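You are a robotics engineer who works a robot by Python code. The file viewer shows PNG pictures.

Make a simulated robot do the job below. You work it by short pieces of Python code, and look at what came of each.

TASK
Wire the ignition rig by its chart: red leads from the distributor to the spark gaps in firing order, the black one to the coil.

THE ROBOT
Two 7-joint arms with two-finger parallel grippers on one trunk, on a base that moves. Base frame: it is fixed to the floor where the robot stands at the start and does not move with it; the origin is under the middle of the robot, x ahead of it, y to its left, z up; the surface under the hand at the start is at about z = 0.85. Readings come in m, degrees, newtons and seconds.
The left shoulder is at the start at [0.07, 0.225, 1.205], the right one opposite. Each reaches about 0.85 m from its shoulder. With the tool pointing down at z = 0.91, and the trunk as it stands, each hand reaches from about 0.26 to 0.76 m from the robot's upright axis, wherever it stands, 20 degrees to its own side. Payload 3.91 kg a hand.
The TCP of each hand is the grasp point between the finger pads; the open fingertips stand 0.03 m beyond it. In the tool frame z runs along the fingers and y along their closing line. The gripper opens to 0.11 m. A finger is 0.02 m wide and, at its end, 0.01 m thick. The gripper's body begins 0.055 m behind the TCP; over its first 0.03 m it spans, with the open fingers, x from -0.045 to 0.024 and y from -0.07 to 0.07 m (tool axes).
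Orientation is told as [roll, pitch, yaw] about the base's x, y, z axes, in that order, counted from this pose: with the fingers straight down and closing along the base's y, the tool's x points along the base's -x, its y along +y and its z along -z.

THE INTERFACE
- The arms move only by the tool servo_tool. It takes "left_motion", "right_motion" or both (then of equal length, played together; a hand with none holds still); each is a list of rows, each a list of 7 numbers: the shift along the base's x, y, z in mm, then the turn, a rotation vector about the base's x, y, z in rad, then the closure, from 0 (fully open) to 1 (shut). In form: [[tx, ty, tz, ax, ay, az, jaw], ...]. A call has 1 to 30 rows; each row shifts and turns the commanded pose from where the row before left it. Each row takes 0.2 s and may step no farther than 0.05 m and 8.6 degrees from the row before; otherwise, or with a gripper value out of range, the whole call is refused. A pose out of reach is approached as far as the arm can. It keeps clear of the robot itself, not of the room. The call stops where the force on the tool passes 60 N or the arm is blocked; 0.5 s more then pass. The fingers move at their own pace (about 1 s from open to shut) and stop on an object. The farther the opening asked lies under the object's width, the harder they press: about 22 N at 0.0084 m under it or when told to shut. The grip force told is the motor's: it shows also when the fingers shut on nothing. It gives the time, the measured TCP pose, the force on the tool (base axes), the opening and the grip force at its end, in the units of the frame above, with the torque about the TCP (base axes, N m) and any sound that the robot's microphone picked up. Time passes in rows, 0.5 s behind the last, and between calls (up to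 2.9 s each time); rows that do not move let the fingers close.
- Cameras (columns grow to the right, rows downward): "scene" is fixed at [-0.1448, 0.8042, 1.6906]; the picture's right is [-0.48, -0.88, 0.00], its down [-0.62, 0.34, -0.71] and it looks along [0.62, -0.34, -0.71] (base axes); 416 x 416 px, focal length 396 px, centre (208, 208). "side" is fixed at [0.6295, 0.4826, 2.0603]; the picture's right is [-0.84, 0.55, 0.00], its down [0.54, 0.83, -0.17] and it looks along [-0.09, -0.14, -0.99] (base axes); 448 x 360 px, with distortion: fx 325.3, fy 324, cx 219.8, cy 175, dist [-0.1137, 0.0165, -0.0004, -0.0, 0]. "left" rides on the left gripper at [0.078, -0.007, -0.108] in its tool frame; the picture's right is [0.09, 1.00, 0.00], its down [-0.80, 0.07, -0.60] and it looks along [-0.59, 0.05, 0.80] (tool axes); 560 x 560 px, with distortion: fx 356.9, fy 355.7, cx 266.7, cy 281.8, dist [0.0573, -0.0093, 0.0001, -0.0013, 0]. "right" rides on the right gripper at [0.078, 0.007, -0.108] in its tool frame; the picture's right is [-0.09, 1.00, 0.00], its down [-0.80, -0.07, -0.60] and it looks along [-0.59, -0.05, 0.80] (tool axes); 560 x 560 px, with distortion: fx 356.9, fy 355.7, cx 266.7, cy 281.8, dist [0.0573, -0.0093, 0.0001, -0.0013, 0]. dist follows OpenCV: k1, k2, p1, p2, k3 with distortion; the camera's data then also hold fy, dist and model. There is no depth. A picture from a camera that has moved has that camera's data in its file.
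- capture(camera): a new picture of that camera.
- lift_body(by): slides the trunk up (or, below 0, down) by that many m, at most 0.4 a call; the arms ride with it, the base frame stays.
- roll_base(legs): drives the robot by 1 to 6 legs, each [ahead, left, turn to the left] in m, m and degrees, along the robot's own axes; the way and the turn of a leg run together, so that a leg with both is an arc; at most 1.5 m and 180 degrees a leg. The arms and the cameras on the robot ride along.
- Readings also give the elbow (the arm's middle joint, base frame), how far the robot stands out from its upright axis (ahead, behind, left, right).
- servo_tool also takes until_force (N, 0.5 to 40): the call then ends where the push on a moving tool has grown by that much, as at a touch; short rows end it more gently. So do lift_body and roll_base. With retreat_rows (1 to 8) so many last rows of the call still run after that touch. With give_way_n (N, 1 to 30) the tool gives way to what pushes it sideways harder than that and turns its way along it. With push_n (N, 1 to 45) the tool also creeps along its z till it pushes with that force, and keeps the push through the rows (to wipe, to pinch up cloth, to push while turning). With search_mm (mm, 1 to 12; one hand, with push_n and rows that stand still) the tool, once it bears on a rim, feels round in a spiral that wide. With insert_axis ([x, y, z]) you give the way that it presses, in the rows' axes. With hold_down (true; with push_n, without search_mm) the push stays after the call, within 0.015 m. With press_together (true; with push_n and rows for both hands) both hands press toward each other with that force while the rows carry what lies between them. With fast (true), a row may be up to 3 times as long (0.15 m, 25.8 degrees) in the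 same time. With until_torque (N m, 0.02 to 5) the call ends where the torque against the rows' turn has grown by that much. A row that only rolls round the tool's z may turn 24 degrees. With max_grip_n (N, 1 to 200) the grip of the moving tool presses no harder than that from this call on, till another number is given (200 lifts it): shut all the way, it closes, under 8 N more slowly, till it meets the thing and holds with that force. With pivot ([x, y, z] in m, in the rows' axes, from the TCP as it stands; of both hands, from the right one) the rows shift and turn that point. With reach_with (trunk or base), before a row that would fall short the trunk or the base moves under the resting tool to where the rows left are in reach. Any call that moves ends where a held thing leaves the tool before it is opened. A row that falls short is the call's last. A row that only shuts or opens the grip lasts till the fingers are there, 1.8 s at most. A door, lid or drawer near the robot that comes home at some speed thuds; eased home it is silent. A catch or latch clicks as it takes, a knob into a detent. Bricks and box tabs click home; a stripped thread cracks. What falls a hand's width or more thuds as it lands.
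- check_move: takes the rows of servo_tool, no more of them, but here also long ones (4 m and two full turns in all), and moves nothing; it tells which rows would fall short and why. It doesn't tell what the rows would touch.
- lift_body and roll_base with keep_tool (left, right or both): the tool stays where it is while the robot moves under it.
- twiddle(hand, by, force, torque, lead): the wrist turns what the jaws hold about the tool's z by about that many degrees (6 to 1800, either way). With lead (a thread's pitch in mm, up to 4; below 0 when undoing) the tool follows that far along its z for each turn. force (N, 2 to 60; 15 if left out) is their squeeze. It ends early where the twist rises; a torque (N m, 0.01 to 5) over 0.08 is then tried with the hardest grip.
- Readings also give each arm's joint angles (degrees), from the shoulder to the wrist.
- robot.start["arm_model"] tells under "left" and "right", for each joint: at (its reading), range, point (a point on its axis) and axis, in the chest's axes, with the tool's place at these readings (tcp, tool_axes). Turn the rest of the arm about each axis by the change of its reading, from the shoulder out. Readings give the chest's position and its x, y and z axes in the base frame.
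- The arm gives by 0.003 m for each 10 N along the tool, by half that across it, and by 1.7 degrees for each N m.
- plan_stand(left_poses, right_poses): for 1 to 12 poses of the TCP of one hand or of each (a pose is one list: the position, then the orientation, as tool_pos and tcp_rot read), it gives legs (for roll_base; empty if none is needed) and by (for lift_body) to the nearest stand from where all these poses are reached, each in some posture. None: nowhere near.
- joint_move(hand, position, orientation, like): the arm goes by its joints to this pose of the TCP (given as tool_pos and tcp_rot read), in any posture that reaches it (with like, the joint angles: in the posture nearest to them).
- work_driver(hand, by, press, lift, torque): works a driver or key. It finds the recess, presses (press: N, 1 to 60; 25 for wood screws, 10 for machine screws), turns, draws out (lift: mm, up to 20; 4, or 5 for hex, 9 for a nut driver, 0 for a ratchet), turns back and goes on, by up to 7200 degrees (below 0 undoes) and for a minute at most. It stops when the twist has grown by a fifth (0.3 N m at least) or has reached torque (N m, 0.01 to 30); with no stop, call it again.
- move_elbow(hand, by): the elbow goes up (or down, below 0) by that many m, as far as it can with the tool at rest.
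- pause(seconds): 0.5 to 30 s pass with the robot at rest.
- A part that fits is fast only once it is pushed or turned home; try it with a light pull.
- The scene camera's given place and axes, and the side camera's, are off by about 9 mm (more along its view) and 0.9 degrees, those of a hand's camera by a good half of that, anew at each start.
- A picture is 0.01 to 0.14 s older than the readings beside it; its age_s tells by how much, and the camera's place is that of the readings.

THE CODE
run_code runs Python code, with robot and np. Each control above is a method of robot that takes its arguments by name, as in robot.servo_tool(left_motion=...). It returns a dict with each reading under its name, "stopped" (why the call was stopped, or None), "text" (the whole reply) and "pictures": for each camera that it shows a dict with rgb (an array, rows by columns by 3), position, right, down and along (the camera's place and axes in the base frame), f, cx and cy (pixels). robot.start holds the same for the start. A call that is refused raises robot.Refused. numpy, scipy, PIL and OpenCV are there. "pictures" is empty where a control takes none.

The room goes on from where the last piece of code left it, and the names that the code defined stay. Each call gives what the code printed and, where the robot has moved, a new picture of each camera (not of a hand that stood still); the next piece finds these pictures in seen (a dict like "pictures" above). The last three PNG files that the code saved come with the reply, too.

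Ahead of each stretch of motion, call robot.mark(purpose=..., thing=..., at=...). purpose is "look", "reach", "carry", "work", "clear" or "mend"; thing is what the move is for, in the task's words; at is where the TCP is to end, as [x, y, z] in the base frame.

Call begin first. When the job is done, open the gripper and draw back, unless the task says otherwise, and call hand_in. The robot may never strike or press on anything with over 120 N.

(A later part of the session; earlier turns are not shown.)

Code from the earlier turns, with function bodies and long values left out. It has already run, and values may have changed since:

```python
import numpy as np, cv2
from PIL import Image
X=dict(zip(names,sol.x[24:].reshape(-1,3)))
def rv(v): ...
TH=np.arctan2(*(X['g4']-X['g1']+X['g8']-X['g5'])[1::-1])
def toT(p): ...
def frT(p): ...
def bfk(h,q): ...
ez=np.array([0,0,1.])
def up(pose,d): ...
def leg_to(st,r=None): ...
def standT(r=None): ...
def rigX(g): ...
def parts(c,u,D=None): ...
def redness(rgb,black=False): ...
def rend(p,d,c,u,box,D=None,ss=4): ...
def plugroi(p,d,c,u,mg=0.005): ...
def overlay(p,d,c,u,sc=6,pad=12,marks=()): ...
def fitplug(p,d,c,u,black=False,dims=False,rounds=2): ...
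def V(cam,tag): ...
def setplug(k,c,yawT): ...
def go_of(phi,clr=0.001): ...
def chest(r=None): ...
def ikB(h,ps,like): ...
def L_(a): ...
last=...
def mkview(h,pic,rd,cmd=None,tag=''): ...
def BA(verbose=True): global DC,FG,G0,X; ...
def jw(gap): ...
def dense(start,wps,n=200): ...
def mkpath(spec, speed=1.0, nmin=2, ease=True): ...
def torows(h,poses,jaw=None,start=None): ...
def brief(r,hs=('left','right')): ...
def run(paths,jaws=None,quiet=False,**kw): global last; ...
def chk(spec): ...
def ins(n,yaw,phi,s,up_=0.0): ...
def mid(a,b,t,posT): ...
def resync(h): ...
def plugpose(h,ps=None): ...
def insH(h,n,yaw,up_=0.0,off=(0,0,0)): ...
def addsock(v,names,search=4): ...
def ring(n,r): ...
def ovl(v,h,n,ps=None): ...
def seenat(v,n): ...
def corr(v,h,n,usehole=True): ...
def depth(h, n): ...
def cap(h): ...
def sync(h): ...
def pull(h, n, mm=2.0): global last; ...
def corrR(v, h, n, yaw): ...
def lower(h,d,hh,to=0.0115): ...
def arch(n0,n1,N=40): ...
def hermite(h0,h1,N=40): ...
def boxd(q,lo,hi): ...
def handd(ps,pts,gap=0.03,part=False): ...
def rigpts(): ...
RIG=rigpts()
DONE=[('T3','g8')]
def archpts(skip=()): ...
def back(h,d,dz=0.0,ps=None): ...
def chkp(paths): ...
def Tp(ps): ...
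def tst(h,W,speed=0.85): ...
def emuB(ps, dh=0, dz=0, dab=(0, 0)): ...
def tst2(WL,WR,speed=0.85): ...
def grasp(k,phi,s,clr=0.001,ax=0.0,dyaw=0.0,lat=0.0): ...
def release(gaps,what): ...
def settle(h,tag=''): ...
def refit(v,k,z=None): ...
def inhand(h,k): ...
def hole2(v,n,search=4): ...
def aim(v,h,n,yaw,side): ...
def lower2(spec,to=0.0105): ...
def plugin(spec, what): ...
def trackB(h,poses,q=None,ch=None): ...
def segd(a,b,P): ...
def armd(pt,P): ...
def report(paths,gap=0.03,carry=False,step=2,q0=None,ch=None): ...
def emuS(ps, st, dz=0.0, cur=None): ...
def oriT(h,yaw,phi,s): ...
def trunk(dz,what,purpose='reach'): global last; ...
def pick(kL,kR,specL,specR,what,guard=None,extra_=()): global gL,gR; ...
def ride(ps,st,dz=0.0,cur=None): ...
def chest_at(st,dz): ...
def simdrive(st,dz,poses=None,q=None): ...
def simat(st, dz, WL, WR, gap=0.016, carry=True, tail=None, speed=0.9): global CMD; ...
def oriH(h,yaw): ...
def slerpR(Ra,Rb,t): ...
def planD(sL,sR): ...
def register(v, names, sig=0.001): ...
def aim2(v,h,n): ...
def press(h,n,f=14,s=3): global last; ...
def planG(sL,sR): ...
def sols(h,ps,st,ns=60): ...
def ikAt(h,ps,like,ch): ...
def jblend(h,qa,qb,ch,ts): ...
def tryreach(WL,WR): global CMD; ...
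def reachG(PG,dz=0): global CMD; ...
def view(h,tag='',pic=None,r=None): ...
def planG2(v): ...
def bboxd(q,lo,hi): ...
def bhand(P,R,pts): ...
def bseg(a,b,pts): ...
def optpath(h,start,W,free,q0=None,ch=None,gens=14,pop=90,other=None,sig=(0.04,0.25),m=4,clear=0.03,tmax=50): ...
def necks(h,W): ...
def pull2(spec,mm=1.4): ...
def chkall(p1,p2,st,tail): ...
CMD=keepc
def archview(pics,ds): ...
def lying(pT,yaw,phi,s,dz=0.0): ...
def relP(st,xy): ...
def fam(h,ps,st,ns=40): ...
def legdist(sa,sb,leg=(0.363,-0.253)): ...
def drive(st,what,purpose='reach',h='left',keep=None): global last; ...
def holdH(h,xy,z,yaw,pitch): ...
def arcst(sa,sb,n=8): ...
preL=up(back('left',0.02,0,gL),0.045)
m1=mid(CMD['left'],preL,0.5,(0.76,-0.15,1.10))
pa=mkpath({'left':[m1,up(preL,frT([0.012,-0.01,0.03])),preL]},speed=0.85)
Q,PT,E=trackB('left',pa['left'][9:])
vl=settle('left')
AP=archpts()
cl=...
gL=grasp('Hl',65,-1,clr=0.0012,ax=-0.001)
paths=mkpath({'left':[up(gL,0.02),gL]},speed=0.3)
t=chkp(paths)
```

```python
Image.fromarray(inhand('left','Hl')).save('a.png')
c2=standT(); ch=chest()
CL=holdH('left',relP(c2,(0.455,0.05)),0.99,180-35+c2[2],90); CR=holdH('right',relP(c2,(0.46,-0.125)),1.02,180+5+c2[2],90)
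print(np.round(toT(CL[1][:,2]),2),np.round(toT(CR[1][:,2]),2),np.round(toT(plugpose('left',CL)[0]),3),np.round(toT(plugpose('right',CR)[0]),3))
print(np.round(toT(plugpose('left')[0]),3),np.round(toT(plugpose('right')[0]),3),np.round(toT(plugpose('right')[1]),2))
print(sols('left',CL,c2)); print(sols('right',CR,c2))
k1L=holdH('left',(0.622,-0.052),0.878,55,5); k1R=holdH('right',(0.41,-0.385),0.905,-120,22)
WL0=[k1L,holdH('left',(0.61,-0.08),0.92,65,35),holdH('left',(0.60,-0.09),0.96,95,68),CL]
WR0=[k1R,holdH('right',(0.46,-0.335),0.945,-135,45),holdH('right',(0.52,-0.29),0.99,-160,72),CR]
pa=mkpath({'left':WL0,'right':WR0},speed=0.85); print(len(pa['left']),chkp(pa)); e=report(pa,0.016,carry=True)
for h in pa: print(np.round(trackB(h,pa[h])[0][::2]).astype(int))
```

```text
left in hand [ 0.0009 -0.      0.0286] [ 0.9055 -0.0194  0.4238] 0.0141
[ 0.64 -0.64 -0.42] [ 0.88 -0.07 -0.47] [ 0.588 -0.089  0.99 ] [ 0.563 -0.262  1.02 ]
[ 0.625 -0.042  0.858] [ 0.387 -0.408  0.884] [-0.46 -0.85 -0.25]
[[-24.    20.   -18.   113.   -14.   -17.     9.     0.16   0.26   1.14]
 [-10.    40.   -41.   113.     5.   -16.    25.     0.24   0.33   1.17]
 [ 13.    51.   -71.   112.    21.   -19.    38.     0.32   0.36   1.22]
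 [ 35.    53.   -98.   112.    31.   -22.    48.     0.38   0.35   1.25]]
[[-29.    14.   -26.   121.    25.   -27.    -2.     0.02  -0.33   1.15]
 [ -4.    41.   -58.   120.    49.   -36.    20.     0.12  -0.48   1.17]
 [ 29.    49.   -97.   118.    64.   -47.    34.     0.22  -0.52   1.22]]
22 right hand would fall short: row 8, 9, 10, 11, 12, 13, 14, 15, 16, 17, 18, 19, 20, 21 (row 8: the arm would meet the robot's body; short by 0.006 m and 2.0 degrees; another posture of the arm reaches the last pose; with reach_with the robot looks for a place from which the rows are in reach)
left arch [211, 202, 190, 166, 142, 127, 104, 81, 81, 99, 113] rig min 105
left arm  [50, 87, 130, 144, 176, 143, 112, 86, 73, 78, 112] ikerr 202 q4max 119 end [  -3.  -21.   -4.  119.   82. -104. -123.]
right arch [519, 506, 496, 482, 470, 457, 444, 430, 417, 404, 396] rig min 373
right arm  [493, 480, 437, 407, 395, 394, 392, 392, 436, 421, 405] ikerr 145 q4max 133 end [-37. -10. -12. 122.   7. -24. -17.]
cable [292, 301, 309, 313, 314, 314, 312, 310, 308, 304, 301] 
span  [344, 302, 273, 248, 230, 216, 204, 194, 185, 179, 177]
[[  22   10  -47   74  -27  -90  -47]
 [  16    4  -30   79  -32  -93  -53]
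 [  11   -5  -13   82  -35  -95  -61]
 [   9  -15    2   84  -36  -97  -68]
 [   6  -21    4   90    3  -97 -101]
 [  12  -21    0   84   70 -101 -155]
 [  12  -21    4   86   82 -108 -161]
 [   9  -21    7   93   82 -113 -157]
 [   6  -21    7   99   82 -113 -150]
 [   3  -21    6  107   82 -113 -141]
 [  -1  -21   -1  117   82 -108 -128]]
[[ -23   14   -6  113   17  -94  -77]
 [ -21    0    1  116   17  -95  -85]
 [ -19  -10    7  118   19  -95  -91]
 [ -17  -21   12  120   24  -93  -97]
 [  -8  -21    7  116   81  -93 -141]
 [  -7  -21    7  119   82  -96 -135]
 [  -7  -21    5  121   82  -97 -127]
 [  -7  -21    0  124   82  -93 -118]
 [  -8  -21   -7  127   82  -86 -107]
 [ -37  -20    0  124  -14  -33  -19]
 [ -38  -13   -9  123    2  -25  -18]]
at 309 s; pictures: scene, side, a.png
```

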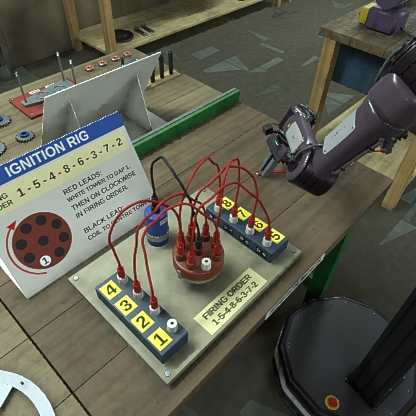

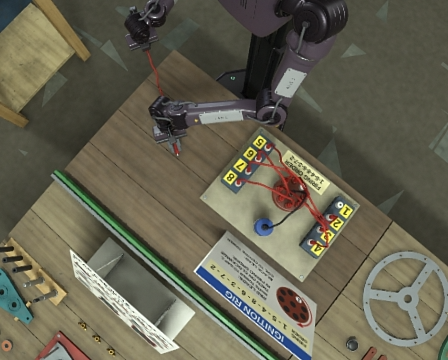

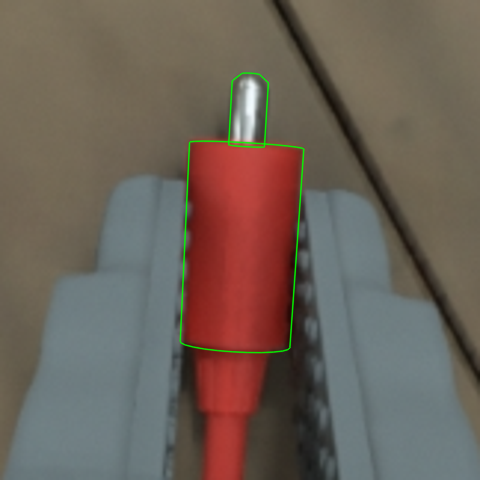

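```python
def show(pa,step=2):
    for h in pa:
        Q,PT,E=trackB(h,pa[h]); print(h)
        for i in list(range(len(Q)))[::-1][::step][::-1]:
            c,u=plugpose(h,pa[h][i]); print('  ',np.round(Q[i]).astype(int),np.round(toT(c),3),np.round(toT(u),2),'elb',np.round(toT(PT[i][3]),2))
qaL,_=ikAt('left',k1L,last['left_joint angles'],ch); qaR,_=ikAt('right',k1R,last['right_joint angles'],ch)
for qbL_,qbR_ in (([-10,40,-41,113,5,-16,25],[-4,41,-58,120,49,-36,20]),([13,51,-71,112,21,-19,38],[-16,30,-43,121,38,-31,10])):
    qbL_,_=ikAt('left',CL,qbL_,ch); qbR_,_=ikAt('right',CR,qbR_,ch)
    WL0=[k1L]+jblend('left',qaL,qbL_,ch,[0.25,0.5,0.75])+[CL]; WR0=[k1R]+jblend('right',qaR,qbR_,ch,[0.25,0.5,0.75])+[CR]
    pa=mkpath({'left':WL0,'right':WR0},speed=0.85); print(len(pa['left']),chkp(pa)); e=report(pa,0.016,carry=True); show(pa,3)
```

```text
20 every row is in reach
left arch [209, 189, 177, 165, 154, 140, 135, 134, 119, 113] rig min 105
left arm  [45, 41, 42, 53, 62, 68, 74, 78, 80, 80] ikerr 0 q4max 113 end [-24.  20. -18. 113. -13. -17.   9.]
right arch [516, 495, 477, 457, 437, 418, 405, 398, 396, 396] rig min 373
right arm  [490, 476, 462, 448, 430, 413, 407, 405, 407, 407] ikerr 0 q4max 122 end [-30.  13. -26. 122.  24. -27.  -2.]
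cable [292, 298, 303, 306, 307, 307, 306, 305, 304, 301] 
span  [343, 315, 299, 277, 258, 238, 218, 200, 184, 177]
left
   [ 19   9 -41  77 -29 -90 -48] [ 0.622 -0.053  0.877] [ 0.57  0.82 -0.1 ] elb [0.36 0.16 1.13]
   [ 14  13 -40  83 -21 -78 -39] [ 0.621 -0.059  0.863] [ 0.39  0.89 -0.25] elb [0.34 0.19 1.13]
   [  8  18 -40  89 -13 -66 -30] [ 0.621 -0.064  0.863] [ 0.23  0.87 -0.44] elb [0.31 0.22 1.13]
   [  0  19 -35  95  -8 -54 -22] [ 0.62  -0.072  0.876] [ 0.11  0.75 -0.65] elb [0.27 0.23 1.12]
   [-10  19 -28 102  -7 -41 -13] [ 0.614 -0.079  0.906] [ 0.04  0.53 -0.85] elb [0.23 0.24 1.13]
   [-18  19 -22 109 -11 -27  -1] [ 0.602 -0.085  0.951] [ 0.01  0.24 -0.97] elb [0.19 0.25 1.13]
   [-24  20 -18 113 -13 -17   9] [ 0.588 -0.089  0.99 ] [ 0. -0. -1.] elb [0.16 0.26 1.14]
right
   [-22   8  -4 115  17 -94 -80] [ 0.418 -0.38   0.909] [-0.46 -0.79 -0.4 ] elb [ 0.07 -0.32  1.13]
   [-19  14 -13 116  24 -84 -65] [ 0.472 -0.367  0.924] [-0.5  -0.74 -0.45] elb [ 0.08 -0.35  1.13]
   [-17  16 -20 116  32 -75 -54] [ 0.515 -0.349  0.942] [-0.5  -0.64 -0.58] elb [ 0.09 -0.36  1.13]
   [-17  15 -26 117  40 -62 -47] [ 0.547 -0.324  0.965] [-0.43 -0.53 -0.73] elb [ 0.09 -0.35  1.12]
   [-21  11 -26 119  35 -48 -33] [ 0.564 -0.298  0.987] [-0.29 -0.37 -0.88] elb [ 0.07 -0.33  1.13]
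   [-26  10 -25 121  28 -36 -16] [ 0.569 -0.276  1.007] [-0.13 -0.16 -0.98] elb [ 0.04 -0.32  1.13]
   [-30  13 -26 122  24 -27  -2] [ 0.563 -0.262  1.02 ] [-0. -0. -1.] elb [ 0.03 -0.33  1.14]
21 every row is in reach
left arch [212, 200, 188, 178, 169, 160, 148, 142, 141, 122, 113] rig min 113
left arm  [42, 39, 28, 24, 30, 43, 51, 58, 64, 67, 68] ikerr 0 q4max 113 end [-18.  32. -30. 113.  -3. -16.  18.]
right arch [526, 508, 495, 481, 466, 448, 431, 418, 407, 400, 396] rig min 373
right arm  [493, 484, 473, 460, 447, 431, 420, 416, 410, 409, 407] ikerr 0 q4max 122 end [-32.   8. -22. 122.  20. -26.  -6.]
cable [288, 295, 300, 305, 309, 312, 314, 314, 311, 306, 301] 
span  [375, 334, 324, 310, 289, 267, 243, 220, 201, 184, 177]
left
   [ 19  11 -42  80 -26 -86 -45] [ 0.628 -0.055  0.877] [ 0.52  0.84 -0.13] elb [0.36 0.17 1.13]
   [ 17  17 -47  85 -16 -76 -33] [ 0.644 -0.059  0.877] [ 0.36  0.91 -0.23] elb [0.35 0.2  1.14]
   [ 13  22 -48  91  -6 -64 -24] [ 0.648 -0.067  0.883] [ 0.23  0.87 -0.43] elb [0.34 0.23 1.14]
   [  7  25 -46  96   3 -52 -17] [ 0.649 -0.077  0.901] [ 0.15  0.75 -0.64] elb [0.31 0.25 1.14]
   [ -2  27 -40 102   2 -39  -7] [ 0.633 -0.086  0.927] [ 0.1   0.52 -0.85] elb [0.27 0.27 1.14]
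   [-11  30 -34 109  -1 -26   7] [ 0.61  -0.089  0.962] [ 0.05  0.23 -0.97] elb [0.23 0.29 1.15]
   [-18  32 -30 113  -3 -16  18] [ 0.588 -0.089  0.99 ] [ 0. -0. -1.] elb [0.21 0.31 1.16]
right
   [-22   8  -5 116  19 -90 -77] [ 0.435 -0.376  0.912] [-0.47 -0.77 -0.42] elb [ 0.07 -0.32  1.13]
   [-20  14 -13 116  26 -81 -64] [ 0.469 -0.372  0.919] [-0.52 -0.72 -0.47] elb [ 0.07 -0.35  1.13]
   [-21  11 -16 117  31 -71 -57] [ 0.505 -0.356  0.934] [-0.51 -0.62 -0.6 ] elb [ 0.07 -0.33  1.13]
   [-23   8 -19 118  34 -57 -49] [ 0.534 -0.334  0.954] [-0.43 -0.51 -0.75] elb [ 0.06 -0.31  1.13]
   [-26   5 -19 119  27 -45 -35] [ 0.554 -0.308  0.977] [-0.3  -0.35 -0.89] elb [ 0.05 -0.29  1.13]
   [-30   5 -20 121  23 -34 -19] [ 0.563 -0.281  1.002] [-0.13 -0.15 -0.98] elb [ 0.03 -0.29  1.14]
   [-32   8 -22 122  20 -26  -6] [ 0.563 -0.262  1.02 ] [-0. -0. -1.] elb [ 0.02 -0.3   1.15]
at 309 s; pictures: scene, side
```

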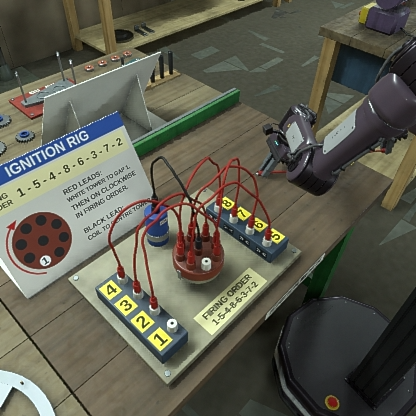

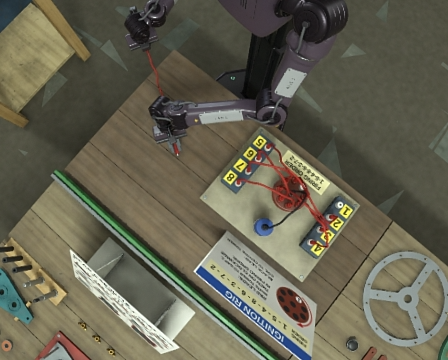

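```python
qbL_,_=ikAt('left',CL,[-10,40,-41,113,5,-16,25],ch); qbR_,_=ikAt('right',CR,[-4,41,-58,120,49,-36,20],ch)
jl=jblend('left',qaL,qbL_,ch,[0.25,0.5,0.75]); jr=jblend('right',qaR,qbR_,ch,[0.25,0.5,0.75])
WL0=[k1L]+[up(p,frT(d)) for p,d in zip(jl,([-0.005,-0.01,0.04],[-0.008,-0.012,0.055],[-0.008,-0.008,0.035]))]+[CL]; WR0=[k1R]+[up(p,d) for p,d in zip(jr,(0.005,0.005,0.003))]+[CR]
pa=mkpath({'left':WL0,'right':WR0},speed=0.85); print(len(pa['left']),chkp(pa)); e1=report(pa,0.016,carry=True); show({'left':pa['left']},3)
box=np.array([[x,y,z] for x,y,z in [(sx,sy,0.03) for sx in (-.01,.01) for sy in (-.018,.018)]+[(sx,sy,sz) for sx in (-.045,.024) for sy in (-.07,.07) for sz in (-.055,-.1)]+[(.1,sy,sz) for sy in (-.03,.03) for sz in (-.085,-.14)]])
for h in pa: print(h,'lowest',[int(((box@p[1].T+p[0])[:,2].min()-0.85)*1000) for p in pa[h]])
SM=(-0.11,0.02,-3.0); S3=(-0.11,0.31,5.0)
AR=np.r_[archpts(),RIG]
for h,ps_ in (('left',CL),('right',CR)):
    pts=bfk(h,np.radians([e1[h]]))[2][0]@ch[1].T+ch[0]
    ss=arcst(c2,SM,5)+arcst(SM,S3,7)
    print(h,[int(handd(ride(ps_,s),AR,0.016)*1000-4) for s in ss],[int(armd(np.array([ride((p,np.eye(3)),s)[0] for p in pts]),AR)*1000) for s in ss])
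print(np.round(toT(plugpose('left',ride(CL,S3))[0]),3),np.round(toT(plugpose('right',ride(CR,S3))[0]),3))
hL=insH('left','g1',-30,0.04); hR=insH('right','T0',-8,0.04)
sv=dict(CMD); CMD['left']=ride(CL,S3); CMD['right']=ride(CR,S3)
WL2=[mid(CMD['left'],hL,0.5,(0.335,0.51,1.005)),up(hL,frT([-0.03,0.008,0.004])),hL]; WR2=[mid(CMD['right'],hR,0.6,(0.345,0.35,1.035)),up(hR,frT([-0.04,0.002,0.002])),hR]
p2=mkpath({'left':WL2,'right':WR2},speed=0.6); print(len(p2['left'])); e2=report(p2,0.016,carry=True,q0=e1,ch=chest_at(S3,0),step=1)
CMD.update(sv)
print(chkall(pa,p2,S3,{'left':insH('left','g1',-30),'right':insH('right','T0',-8)}))
```

```text
20 every row is in reach
left arch [211, 196, 183, 171, 160, 145, 140, 143, 123, 113] rig min 114
left arm  [46, 47, 50, 60, 76, 84, 91, 93, 87, 82] ikerr 0 q4max 113 end [-25.  18. -17. 113. -15. -18.   8.]
right arch [516, 495, 477, 457, 437, 418, 405, 398, 396, 396] rig min 373
right arm  [491, 477, 464, 450, 433, 415, 409, 406, 407, 407] ikerr 0 q4max 122 end [-29.  14. -26. 122.  25. -27.  -2.]
cable [292, 301, 306, 311, 314, 315, 315, 311, 306, 301] 
span  [341, 305, 282, 255, 231, 212, 196, 186, 179, 177]
left
   [ 19   9 -40  78 -29 -91 -48] [ 0.621 -0.054  0.881] [ 0.57  0.82 -0.1 ] elb [0.36 0.16 1.13]
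   [ 13  12 -38  88 -23 -84 -39] [ 0.617 -0.067  0.894] [ 0.39  0.89 -0.25] elb [0.33 0.18 1.12]
   [  6  16 -37  97 -15 -75 -30] [ 0.615 -0.076  0.91 ] [ 0.23  0.87 -0.44] elb [0.3  0.21 1.12]
   [ -2  18 -33 105  -9 -63 -22] [ 0.612 -0.084  0.931] [ 0.11  0.75 -0.65] elb [0.26 0.23 1.12]
   [-11  18 -27 110  -8 -48 -14] [ 0.606 -0.089  0.948] [ 0.04  0.53 -0.85] elb [0.22 0.24 1.12]
   [-20  17 -20 112 -12 -30  -2] [ 0.596 -0.09   0.971] [ 0.01  0.24 -0.97] elb [0.18 0.24 1.13]
   [-25  18 -17 113 -15 -18   8] [ 0.588 -0.089  0.99 ] [ 0. -0. -1.] elb [0.16 0.25 1.14]
left lowest [11, 26, 31, 34, 37, 40, 46, 52, 57, 63, 69, 74, 79, 85, 92, 100, 99, 98, 98, 98]
right lowest [39, 57, 64, 69, 72, 76, 82, 88, 94, 100, 107, 113, 120, 127, 133, 139, 136, 135, 134, 134]
left [89, 73, 67, 90, 110, 85, 73, 50, 61, 91, 93, 99] [80, 96, 113, 144, 185, 178, 180, 191, 209, 227, 229, 225]
right [344, 320, 300, 288, 287, 246, 201, 160, 125, 95, 60, 49] [390, 378, 373, 374, 382, 348, 318, 292, 266, 240, 221, 209]
[0.339 0.399 0.99 ] [0.359 0.226 1.02 ]
12
left arch [115, 122, 126, 128, 119, 106, 93, 82, 73, 61, 46, 40] rig min 45
left arm  [224, 223, 222, 219, 215, 211, 205, 199, 193, 183, 172, 167] ikerr 0 q4max 114 end [-10.  32.  -6.  97. -31.  -5.  24.]
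right arch [49, 54, 63, 75, 89, 80, 70, 57, 42, 24, 13, 10] rig min 44
right arm  [210, 211, 212, 212, 212, 213, 212, 206, 188, 166, 148, 140] ikerr 0 q4max 121 end [  9. -19. -47.  72.  65. -23.  -5.]
cable [56, 64, 72, 77, 79, 80, 73, 60, 44, 23, 6, 0] 
span  [173, 167, 161, 157, 153, 151, 152, 155, 158, 156, 155, 155]
every row is in reach
at 309 s; pictures: scene, side
```

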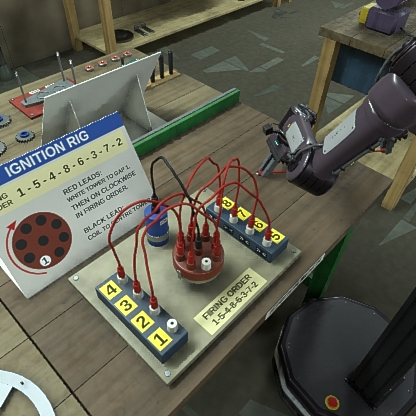

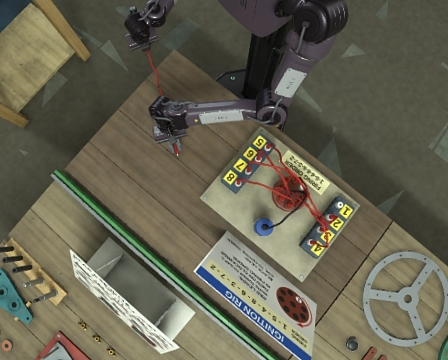

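```python
robot.mark(purpose='carry',thing='last red lead',at=L_(CL[0]))
run(pa); print(np.round(toT(last['left_elbow']),3),np.round(toT(last['right_elbow']),3))
```

```text
t 313.2 stopped: None {"left joints allow a turn about the tool's z of": [210.0, -70.0], "right joints allow a turn about the tool's z of": [40.0, -200.0]}
  left [0.5646 0.1036 1.0022] off cmd mm [ 0.2 -1.2 -0.7] deg [-0.4  0.1 -0.1] F [0.3, 0.3, -0.2] gap 0.0144 21.8 q [-26.  10. -11. 112. -22. -19.   3.]
  right [ 0.5917 -0.0856  1.0346] off cmd mm [ 0.9 -0.3  1.4] deg [ 0.1 -0.1 -0.1] F [-0.1, -0.7, -0.2] gap 0.0145 22.6 q [-32.   5. -20. 122.  18. -25.  -7.]
[0.137 0.219 1.14 ] [ 0.015 -0.288  1.147]
at 313 s; pictures: scene, right, left, side
```

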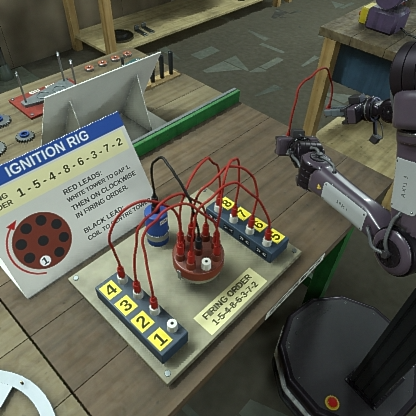

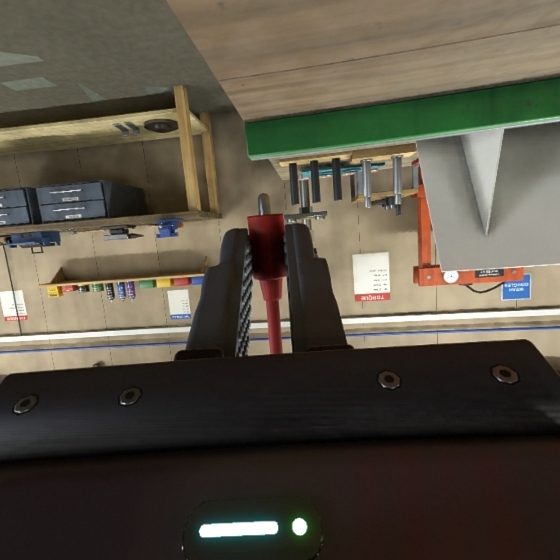

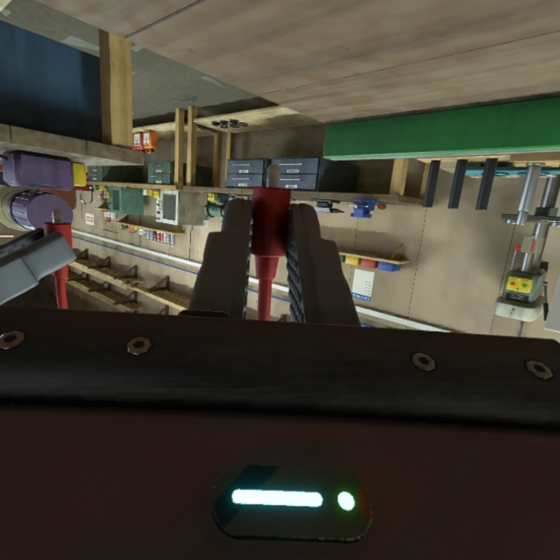

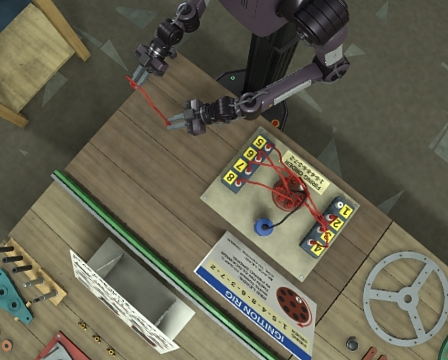

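```python
SM=(-0.11,0.02,-3.0); S3=(-0.115,0.325,7.0); c2=standT(); ch=chest(); ok=True
for h in CMD:
    pts=bfk(h,np.radians([last[h+'_joint angles']]))[2][0]@ch[1].T+ch[0]; ss=arcst(c2,SM,5)+arcst(SM,S3,7)
    a=[int(handd(ride(CMD[h],s),AR,0.016)*1000-4) for s in ss]; b=[int(armd(np.array([ride((p,np.eye(3)),s)[0] for p in pts]),AR)*1000) for s in ss]; print(h,a,b); ok&=min(a+b)>35
def legs2(sts):
    out=[]; r={'robot x, y, heading':last['robot x, y, heading']}
    for s in sts:
        out.append(leg_to(s,r)); g=frT([s[0],s[1],0]); r={'robot x, y, heading':[g[0],g[1],s[2]+np.degrees(TH)]}
    return out
lg=legs2([SM,S3]); print(np.round(lg,3))
if ok:
    robot.mark(purpose='carry',thing='last red lead',at=L_(ride(CMD['left'],S3)[0]))
    before=last; last=robot.roll_base(legs=lg)
    (x0,y0,h0),(x1,y1,h1)=before['robot x, y, heading'],last['robot x, y, heading']; Rz=rv(ez*np.radians(h1-h0))
    for k in CMD: CMD[k]=(np.array([x1,y1,0])+Rz@(CMD[k][0]-[x0,y0,0]),Rz@CMD[k][1])
    print('stand',np.round(standT(),4)); brief(last)
```

```text
left [89, 73, 67, 90, 110, 84, 70, 50, 73, 100, 98, 114] [79, 94, 111, 142, 183, 175, 180, 194, 217, 233, 228, 230]
right [344, 320, 300, 288, 287, 242, 194, 150, 116, 78, 53, 50] [391, 379, 373, 374, 382, 345, 312, 285, 255, 230, 213, 205]
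[[-0.249  0.053  6.822]
 [ 0.006  0.305 10.   ]]
stand [-0.1188  0.3276  7.178   1.412 ]
t 317.8 stopped: None {}
  left [0.1573 0.5189 1.0026] off cmd mm [ 2.8  1.8 -0.3] deg [-0.3 -0.  -0.1] F [0.4, 0.1, 0.5] gap 0.0144 21.7 q [-26.  10. -11. 112. -22. -19.   3.]
  right [0.2389 0.3446 1.0332] off cmd mm [ 3.5  1.5 -0. ] deg [ 0.1 -0.2  0.2] F [-0.2, 0.1, -0.9] gap 0.0144 21.9 q [-32.   5. -20. 121.  18. -25.  -7.]
at 318 s; pictures: scene, right, left, side
```

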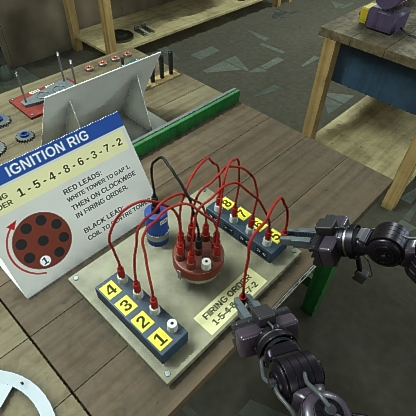

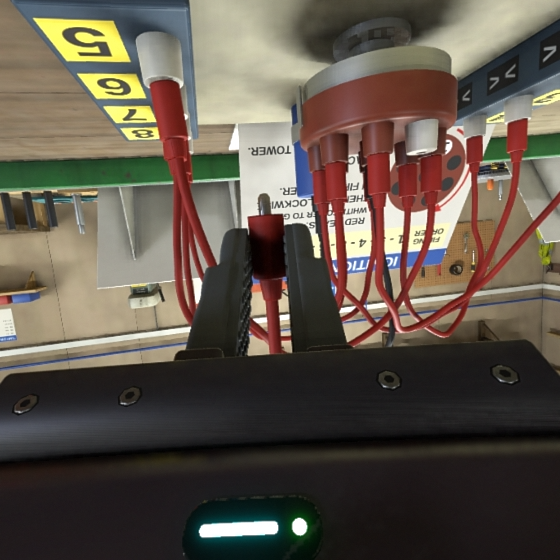

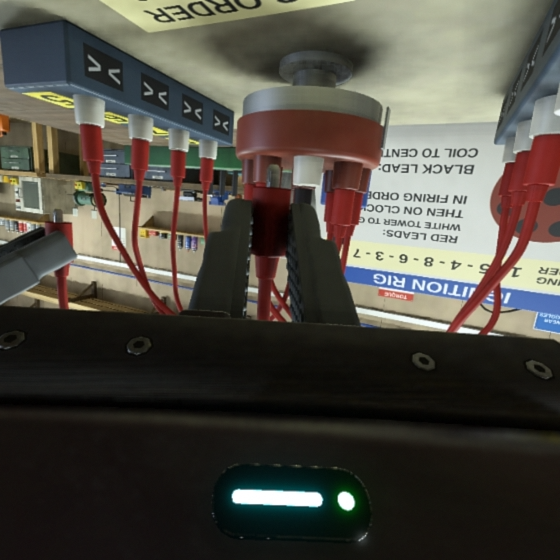

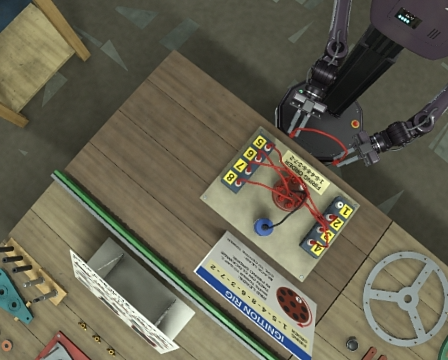

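```python
vr=settle('right'); vl=settle('left')
hL=insH('left','g1',-30,0.045); hR=insH('right','T0',-8,0.042)
WL2=[mid(CMD['left'],hL,0.55,(0.335,0.53,1.006)),up(hL,frT([-0.03,0.006,0.003])),hL]; WR2=[mid(CMD['right'],hR,0.6,(0.345,0.355,1.036)),up(hR,frT([-0.04,0.002,0.001])),hR]
p2=mkpath({'left':WL2,'right':WR2},speed=0.55); t=chkp({'left':p2['left']+[insH('left','g1',-30)],'right':p2['right']+[insH('right','T0',-8)]}); print(len(p2['left']),t); e2=report(p2,0.016,carry=True,step=1)
if 'every row' in t:
    robot.mark(purpose='carry',thing='last red lead',at=L_(hR[0]))
    run(p2)
```

```text
11 every row is in reach
left arch [138, 136, 122, 109, 99, 91, 82, 73, 59, 46, 39] rig min 50
left arm  [232, 227, 222, 217, 212, 207, 202, 196, 185, 175, 171] ikerr 0 q4max 112 end [ -6.  23.  -4.  96. -36. -11.  18.]
right arch [57, 69, 82, 88, 79, 69, 56, 41, 23, 12, 10] rig min 46
right arm  [208, 210, 212, 213, 214, 213, 204, 186, 165, 148, 140] ikerr 0 q4max 121 end [  6. -17. -42.  78.  62. -23.  -8.]
cable [68, 76, 80, 82, 82, 72, 59, 43, 22, 5, 0] 
span  [177, 174, 172, 169, 165, 162, 159, 156, 154, 154, 155]
t 323.1 stopped: None {"left joints allow a turn about the tool's z of": [230.0, -140.0], "right joints allow a turn about the tool's z of": [0.0, -360.0]}
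  left [0.2108 0.6525 1.0013] off cmd mm [ 3.2 -1.  -1.1] deg [-0.2  0.1  0. ] F [0.1, 0.3, -0.3] gap 0.0144 22.1 q [ -6.  20.  -2.  95. -38. -12.  16.]
  right [0.292  0.5193 1.0337] off cmd mm [ 0.5  1.9 -0.4] deg [-0.1 -0.  -0.2] F [-1.1, 0.0, -0.1] gap 0.0144 21.8 q [ 18.  -6. -60.  75.  71. -39.   5.]
at 323 s; pictures: scene, right, left, side
```

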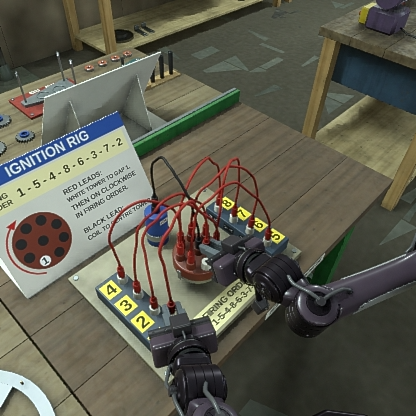

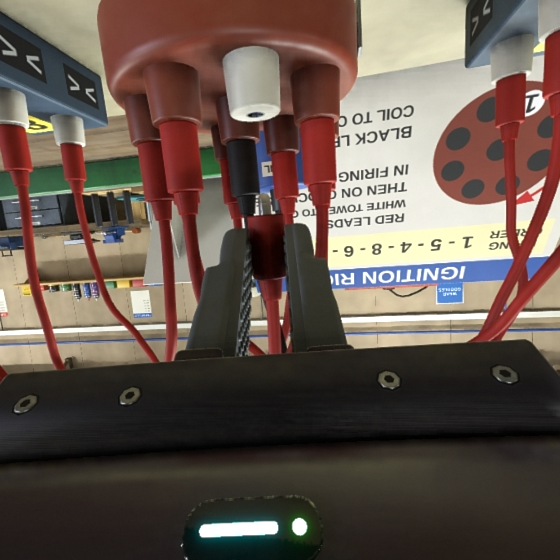

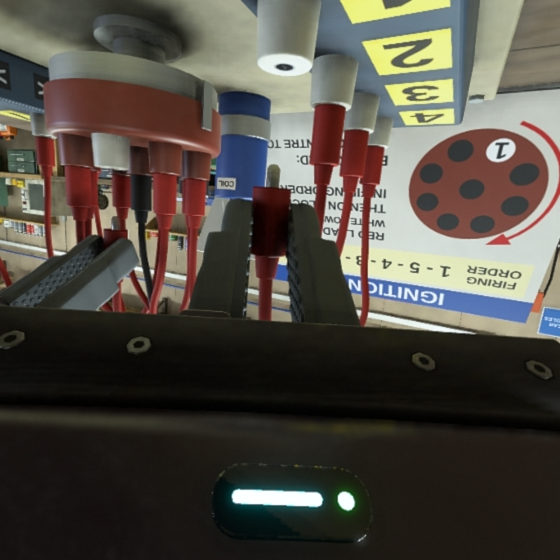

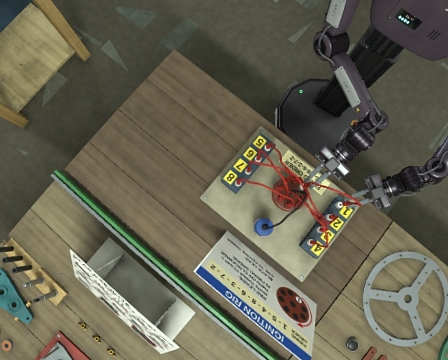

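```python
vr=settle('right'); vl=settle('left')
wr,t1=register(vr,['T0']); wl,t2=register(vl,['g1'])
dR,hR_=aim2(wr,'right','T0'); dL,hL_=aim2(wl,'left','g1')
Image.fromarray(np.hstack([ovl(wr,'right','T0',wr['pose']),ovl(wl,'left','g1',wl['pose'])])).save('a.png'); Image.fromarray(np.hstack([t1,t2])).resize((800,400)).save('b.png')
```

```text
right T0 score 87 shift [ 1.4 -0.2  0. ]
right view shift (table, mm) [-0.1 -0.  -0.4] res px [-0. -0.]
left g1 score 102 shift [ 1.2 -0.8  0. ]
left view shift (table, mm) [-0.1  0.2 -0.4] res px [ 0. -0.]
right correct [-0.9 -0.6  0. ] height 41.1 tilt [-0.1 -0.1]
left correct [-2.1  2.1  0. ] height 43.7 tilt [-0.1 -0.1]
at 323 s; pictures: a.png, b.png
```

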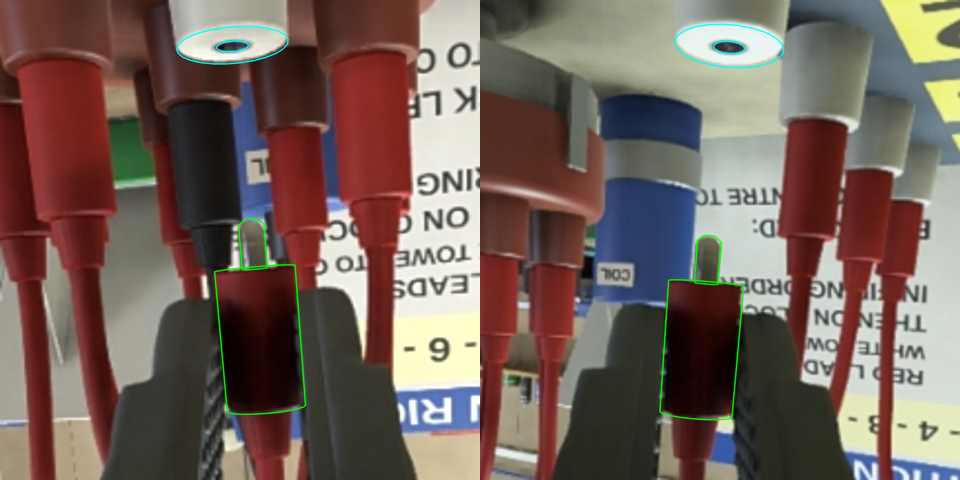

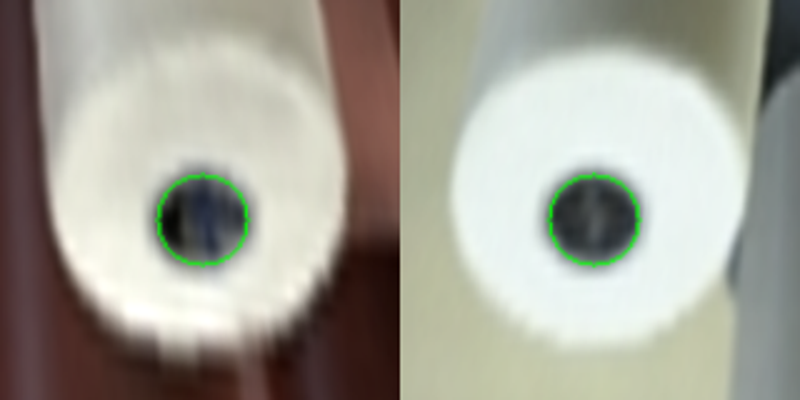

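```python
print(chkp({'right':[up(CMD['right'],dR-ez*z) for z in (0.02,0.03,0.043)],'left':[up(CMD['left'],dL-ez*z) for z in (0.02,0.03,0.046)]}))
print(plugin({'right':('T0',dR,hR_),'left':('g1',dL,hL_)},'last red lead'))
```

```text
every row is in reach
lowered None [[0.3, -0.2, 0.4], [0.0, 0.5, -0.6]]
t 328.6 stopped: stopped in row 3 (right hand): it sank and bears again, or is held from two sides; the commanded pose is now the measured one {'left_mean force': [0.03, 0.2, -0.12], 'right_mean force': [0.63, -0.37, 7.2], "right joints allow a turn about the tool's z of": [0.0, -360.0], 'the right tool went since the first touch': [-0.0001, 0.0001, -0.0061], 'heard': 'snap', 'stopped in row 3 (right hand)': 'it sank and bears again, or is held from two sides; the commanded pose is now the measured one'}
  right [0.2909 0.5174 0.9926] off cmd mm [ -0.7  -0.2 -10.4] deg [ 0.3 -0.8 -0.1] F [0.5, -0.5, 1.6] gap 0.0144 22.0 q [ 17.  -7. -60.  67.  67. -35.  14.]
depth 0.9
t 332.3 stopped: stopped in row 3 (left hand): it sank and bears again, or is held from two sides; the commanded pose is now the measured one {'left_mean force': [-0.54, 0.5, 6.62], 'right_mean force': [0.56, -0.87, -0.96], "left joints allow a turn about the tool's z of": [230.0, -140.0], 'the left tool went since the first touch': [0.0, 0.0002, -0.0064], 'heard': 'snap', 'stopped in row 3 (left hand)': 'it sank and bears again, or is held from two sides; the commanded pose is now the measured one'}
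  left [0.2073 0.6552 0.9572] off cmd mm [ -0.4   1.8 -11.2] deg [-0.2 -0.9 -0.1] F [-0.1, -1.6, 0.2] gap 0.0144 21.7 q [ -5.  19.  -4.  87. -35.  -5.  10.]
depth 0.2
right pull: rose mm 0.1 F [-3.3, -1.6, -3.4] [-2.25, -1.23, -2.96] heard None None depth 0.9
left pull: rose mm 0.1 F [0.4, -1.5, -3.1] [0.62, -0.75, -2.05] heard None None depth 0.2
True
at 333 s; pictures: scene, right, left, side
```

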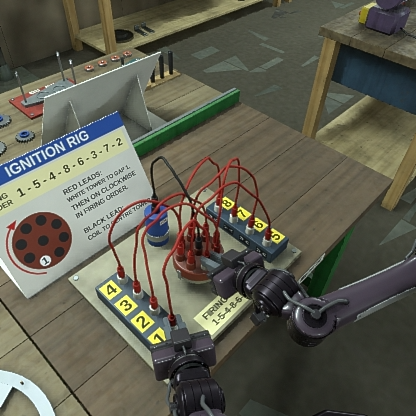

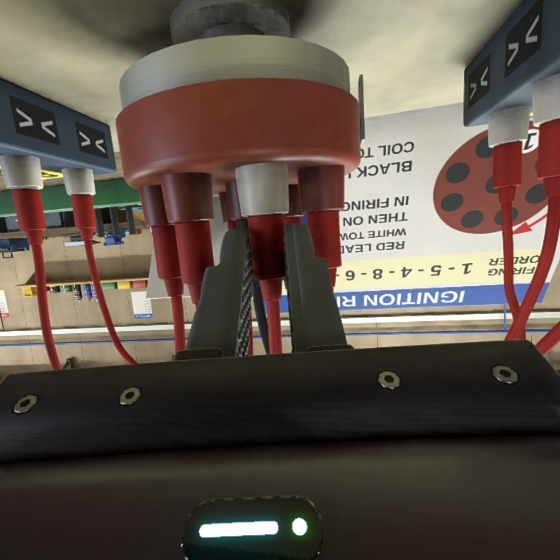

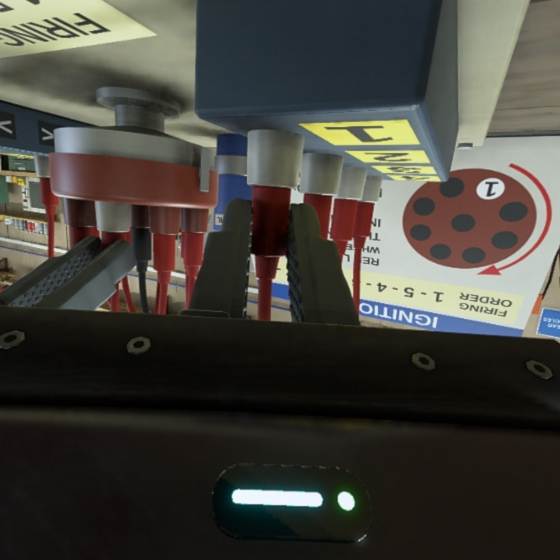

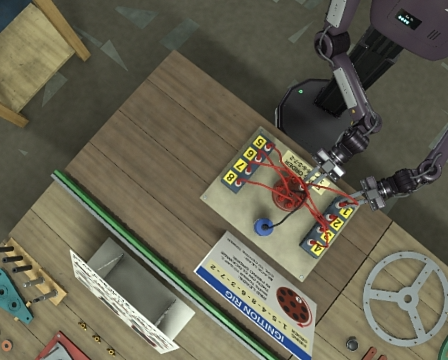

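```python
DONE.append(('T0','g1'))
b1L=back('left',0.04,0.008); b1R=back('right',0.04,0.008)
eL_=(frT([0.275,0.62,1.04]),b1L[1]); eR_=(frT([0.30,0.30,1.06]),rv(ez*np.radians(15))@b1R[1])
pw=mkpath({'left':[back('left',0.02,0.003),b1L,eL_],'right':[back('right',0.02,0.003),b1R,eR_]},speed=0.55); t=chkp(pw); print(len(pw['left']),t); report(pw,0.024,step=1)
if 'every row' in t:
    release({'left':0.026,'right':0.023},'last red lead')
    robot.mark(purpose='clear',thing='last red lead',at=L_(eR_[0]))
    n=len(pw['left']); run({h:p[:4] for h,p in pw.items()},quiet=True); print(last['stopped'],last['left_wrist_force'],last['right_wrist_force'])
    if not last['stopped'] and max(np.abs(last[h+'_wrist_force']).max() for h in CMD)<4:
        run({h:p[4:] for h,p in pw.items()},{'left':jw(0.06),'right':jw(0.06)})
```

```text
11 every row is in reach
left arch [7, 20, 36, 54, 70, 83, 95, 105, 114, 120, 122] rig min 32
left arm  [149, 169, 187, 206, 223, 238, 251, 262, 271, 278, 280] ikerr 0 q4max 116 end [-33.  28.  16. 116. -42.  -1.  23.]
right arch [9, 20, 34, 49, 64, 79, 94, 104, 98, 96, 95] rig min 34
right arm  [140, 151, 164, 182, 202, 223, 233, 238, 242, 245, 246] ikerr 0 q4max 122 end [-13.  22. -57. 122.  63. -31.  -6.]
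released [0.0266, 0.0234] None
None [0.3, 0.3, 0.6] [0.5, 0.0, 0.1]
t 339.7 stopped: None {"left joints allow a turn about the tool's z of": [220.0, -160.0], "right joints allow a turn about the tool's z of": [180.0, -170.0]}
  left [0.0733 0.6737 1.0386] off cmd mm [-1.1 -0.5 -1.4] deg [ 0.2 -0.2 -0.2] F [0.6, 0.9, -0.3] gap 0.0604 0.1 q [-32.  28.  16. 115. -43.  -1.  22.]
  right [0.1948 0.3759 1.0591] off cmd mm [-0.3 -0.8 -0.9] deg [-0.  -0.   0.1] F [1.0, -0.3, 0.1] gap 0.0607 0.0 q [-14.  21. -55. 121.  61. -30.  -6.]
at 340 s; pictures: scene, right, left, side
```

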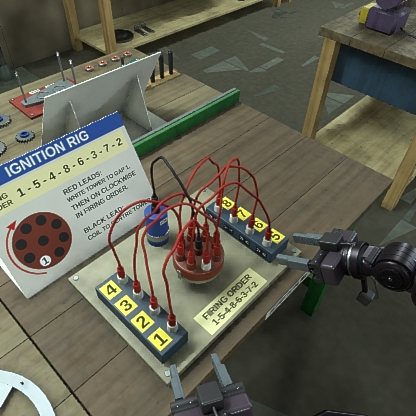

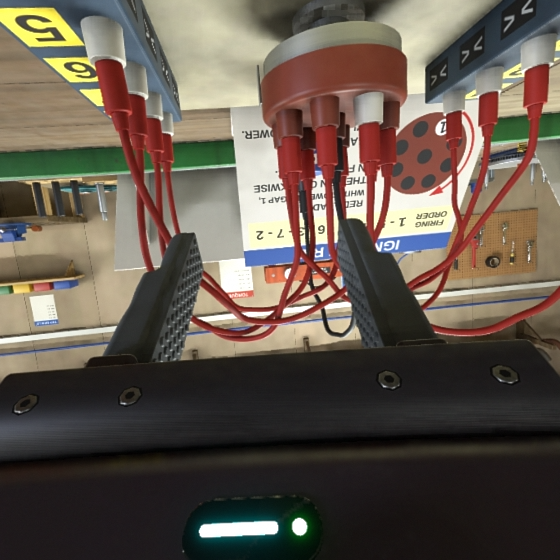

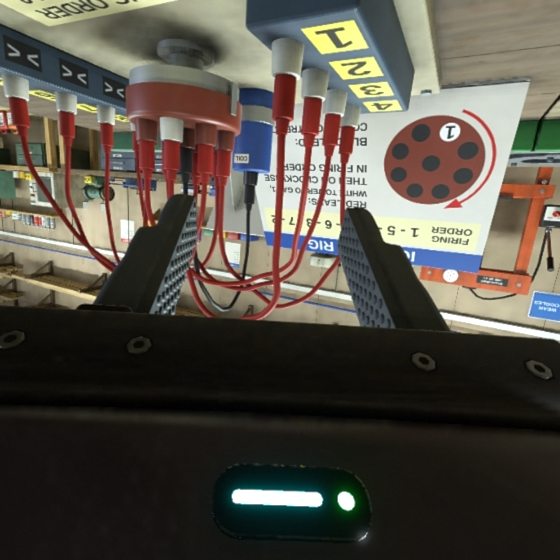

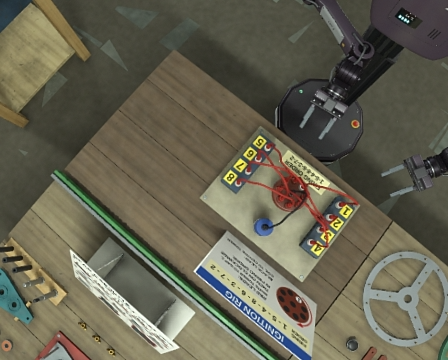

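```python
pr=cap('right'); pl=cap('left'); pc=cap('scene')
Image.fromarray(pr['rgb'][0:260,60:560][::-1,::-1].copy()).resize((1500,780),Image.BICUBIC).save('a.png')
Image.fromarray(pl['rgb'][20:240,0:400][::-1,::-1].copy()).resize((1400,770),Image.BICUBIC).save('b.png')
Image.fromarray(pc['rgb'][145:365,90:310]).resize((1100,1100),Image.BICUBIC).save('c.png')
```

```text
at 340 s; pictures: a.png, b.png, c.png
```

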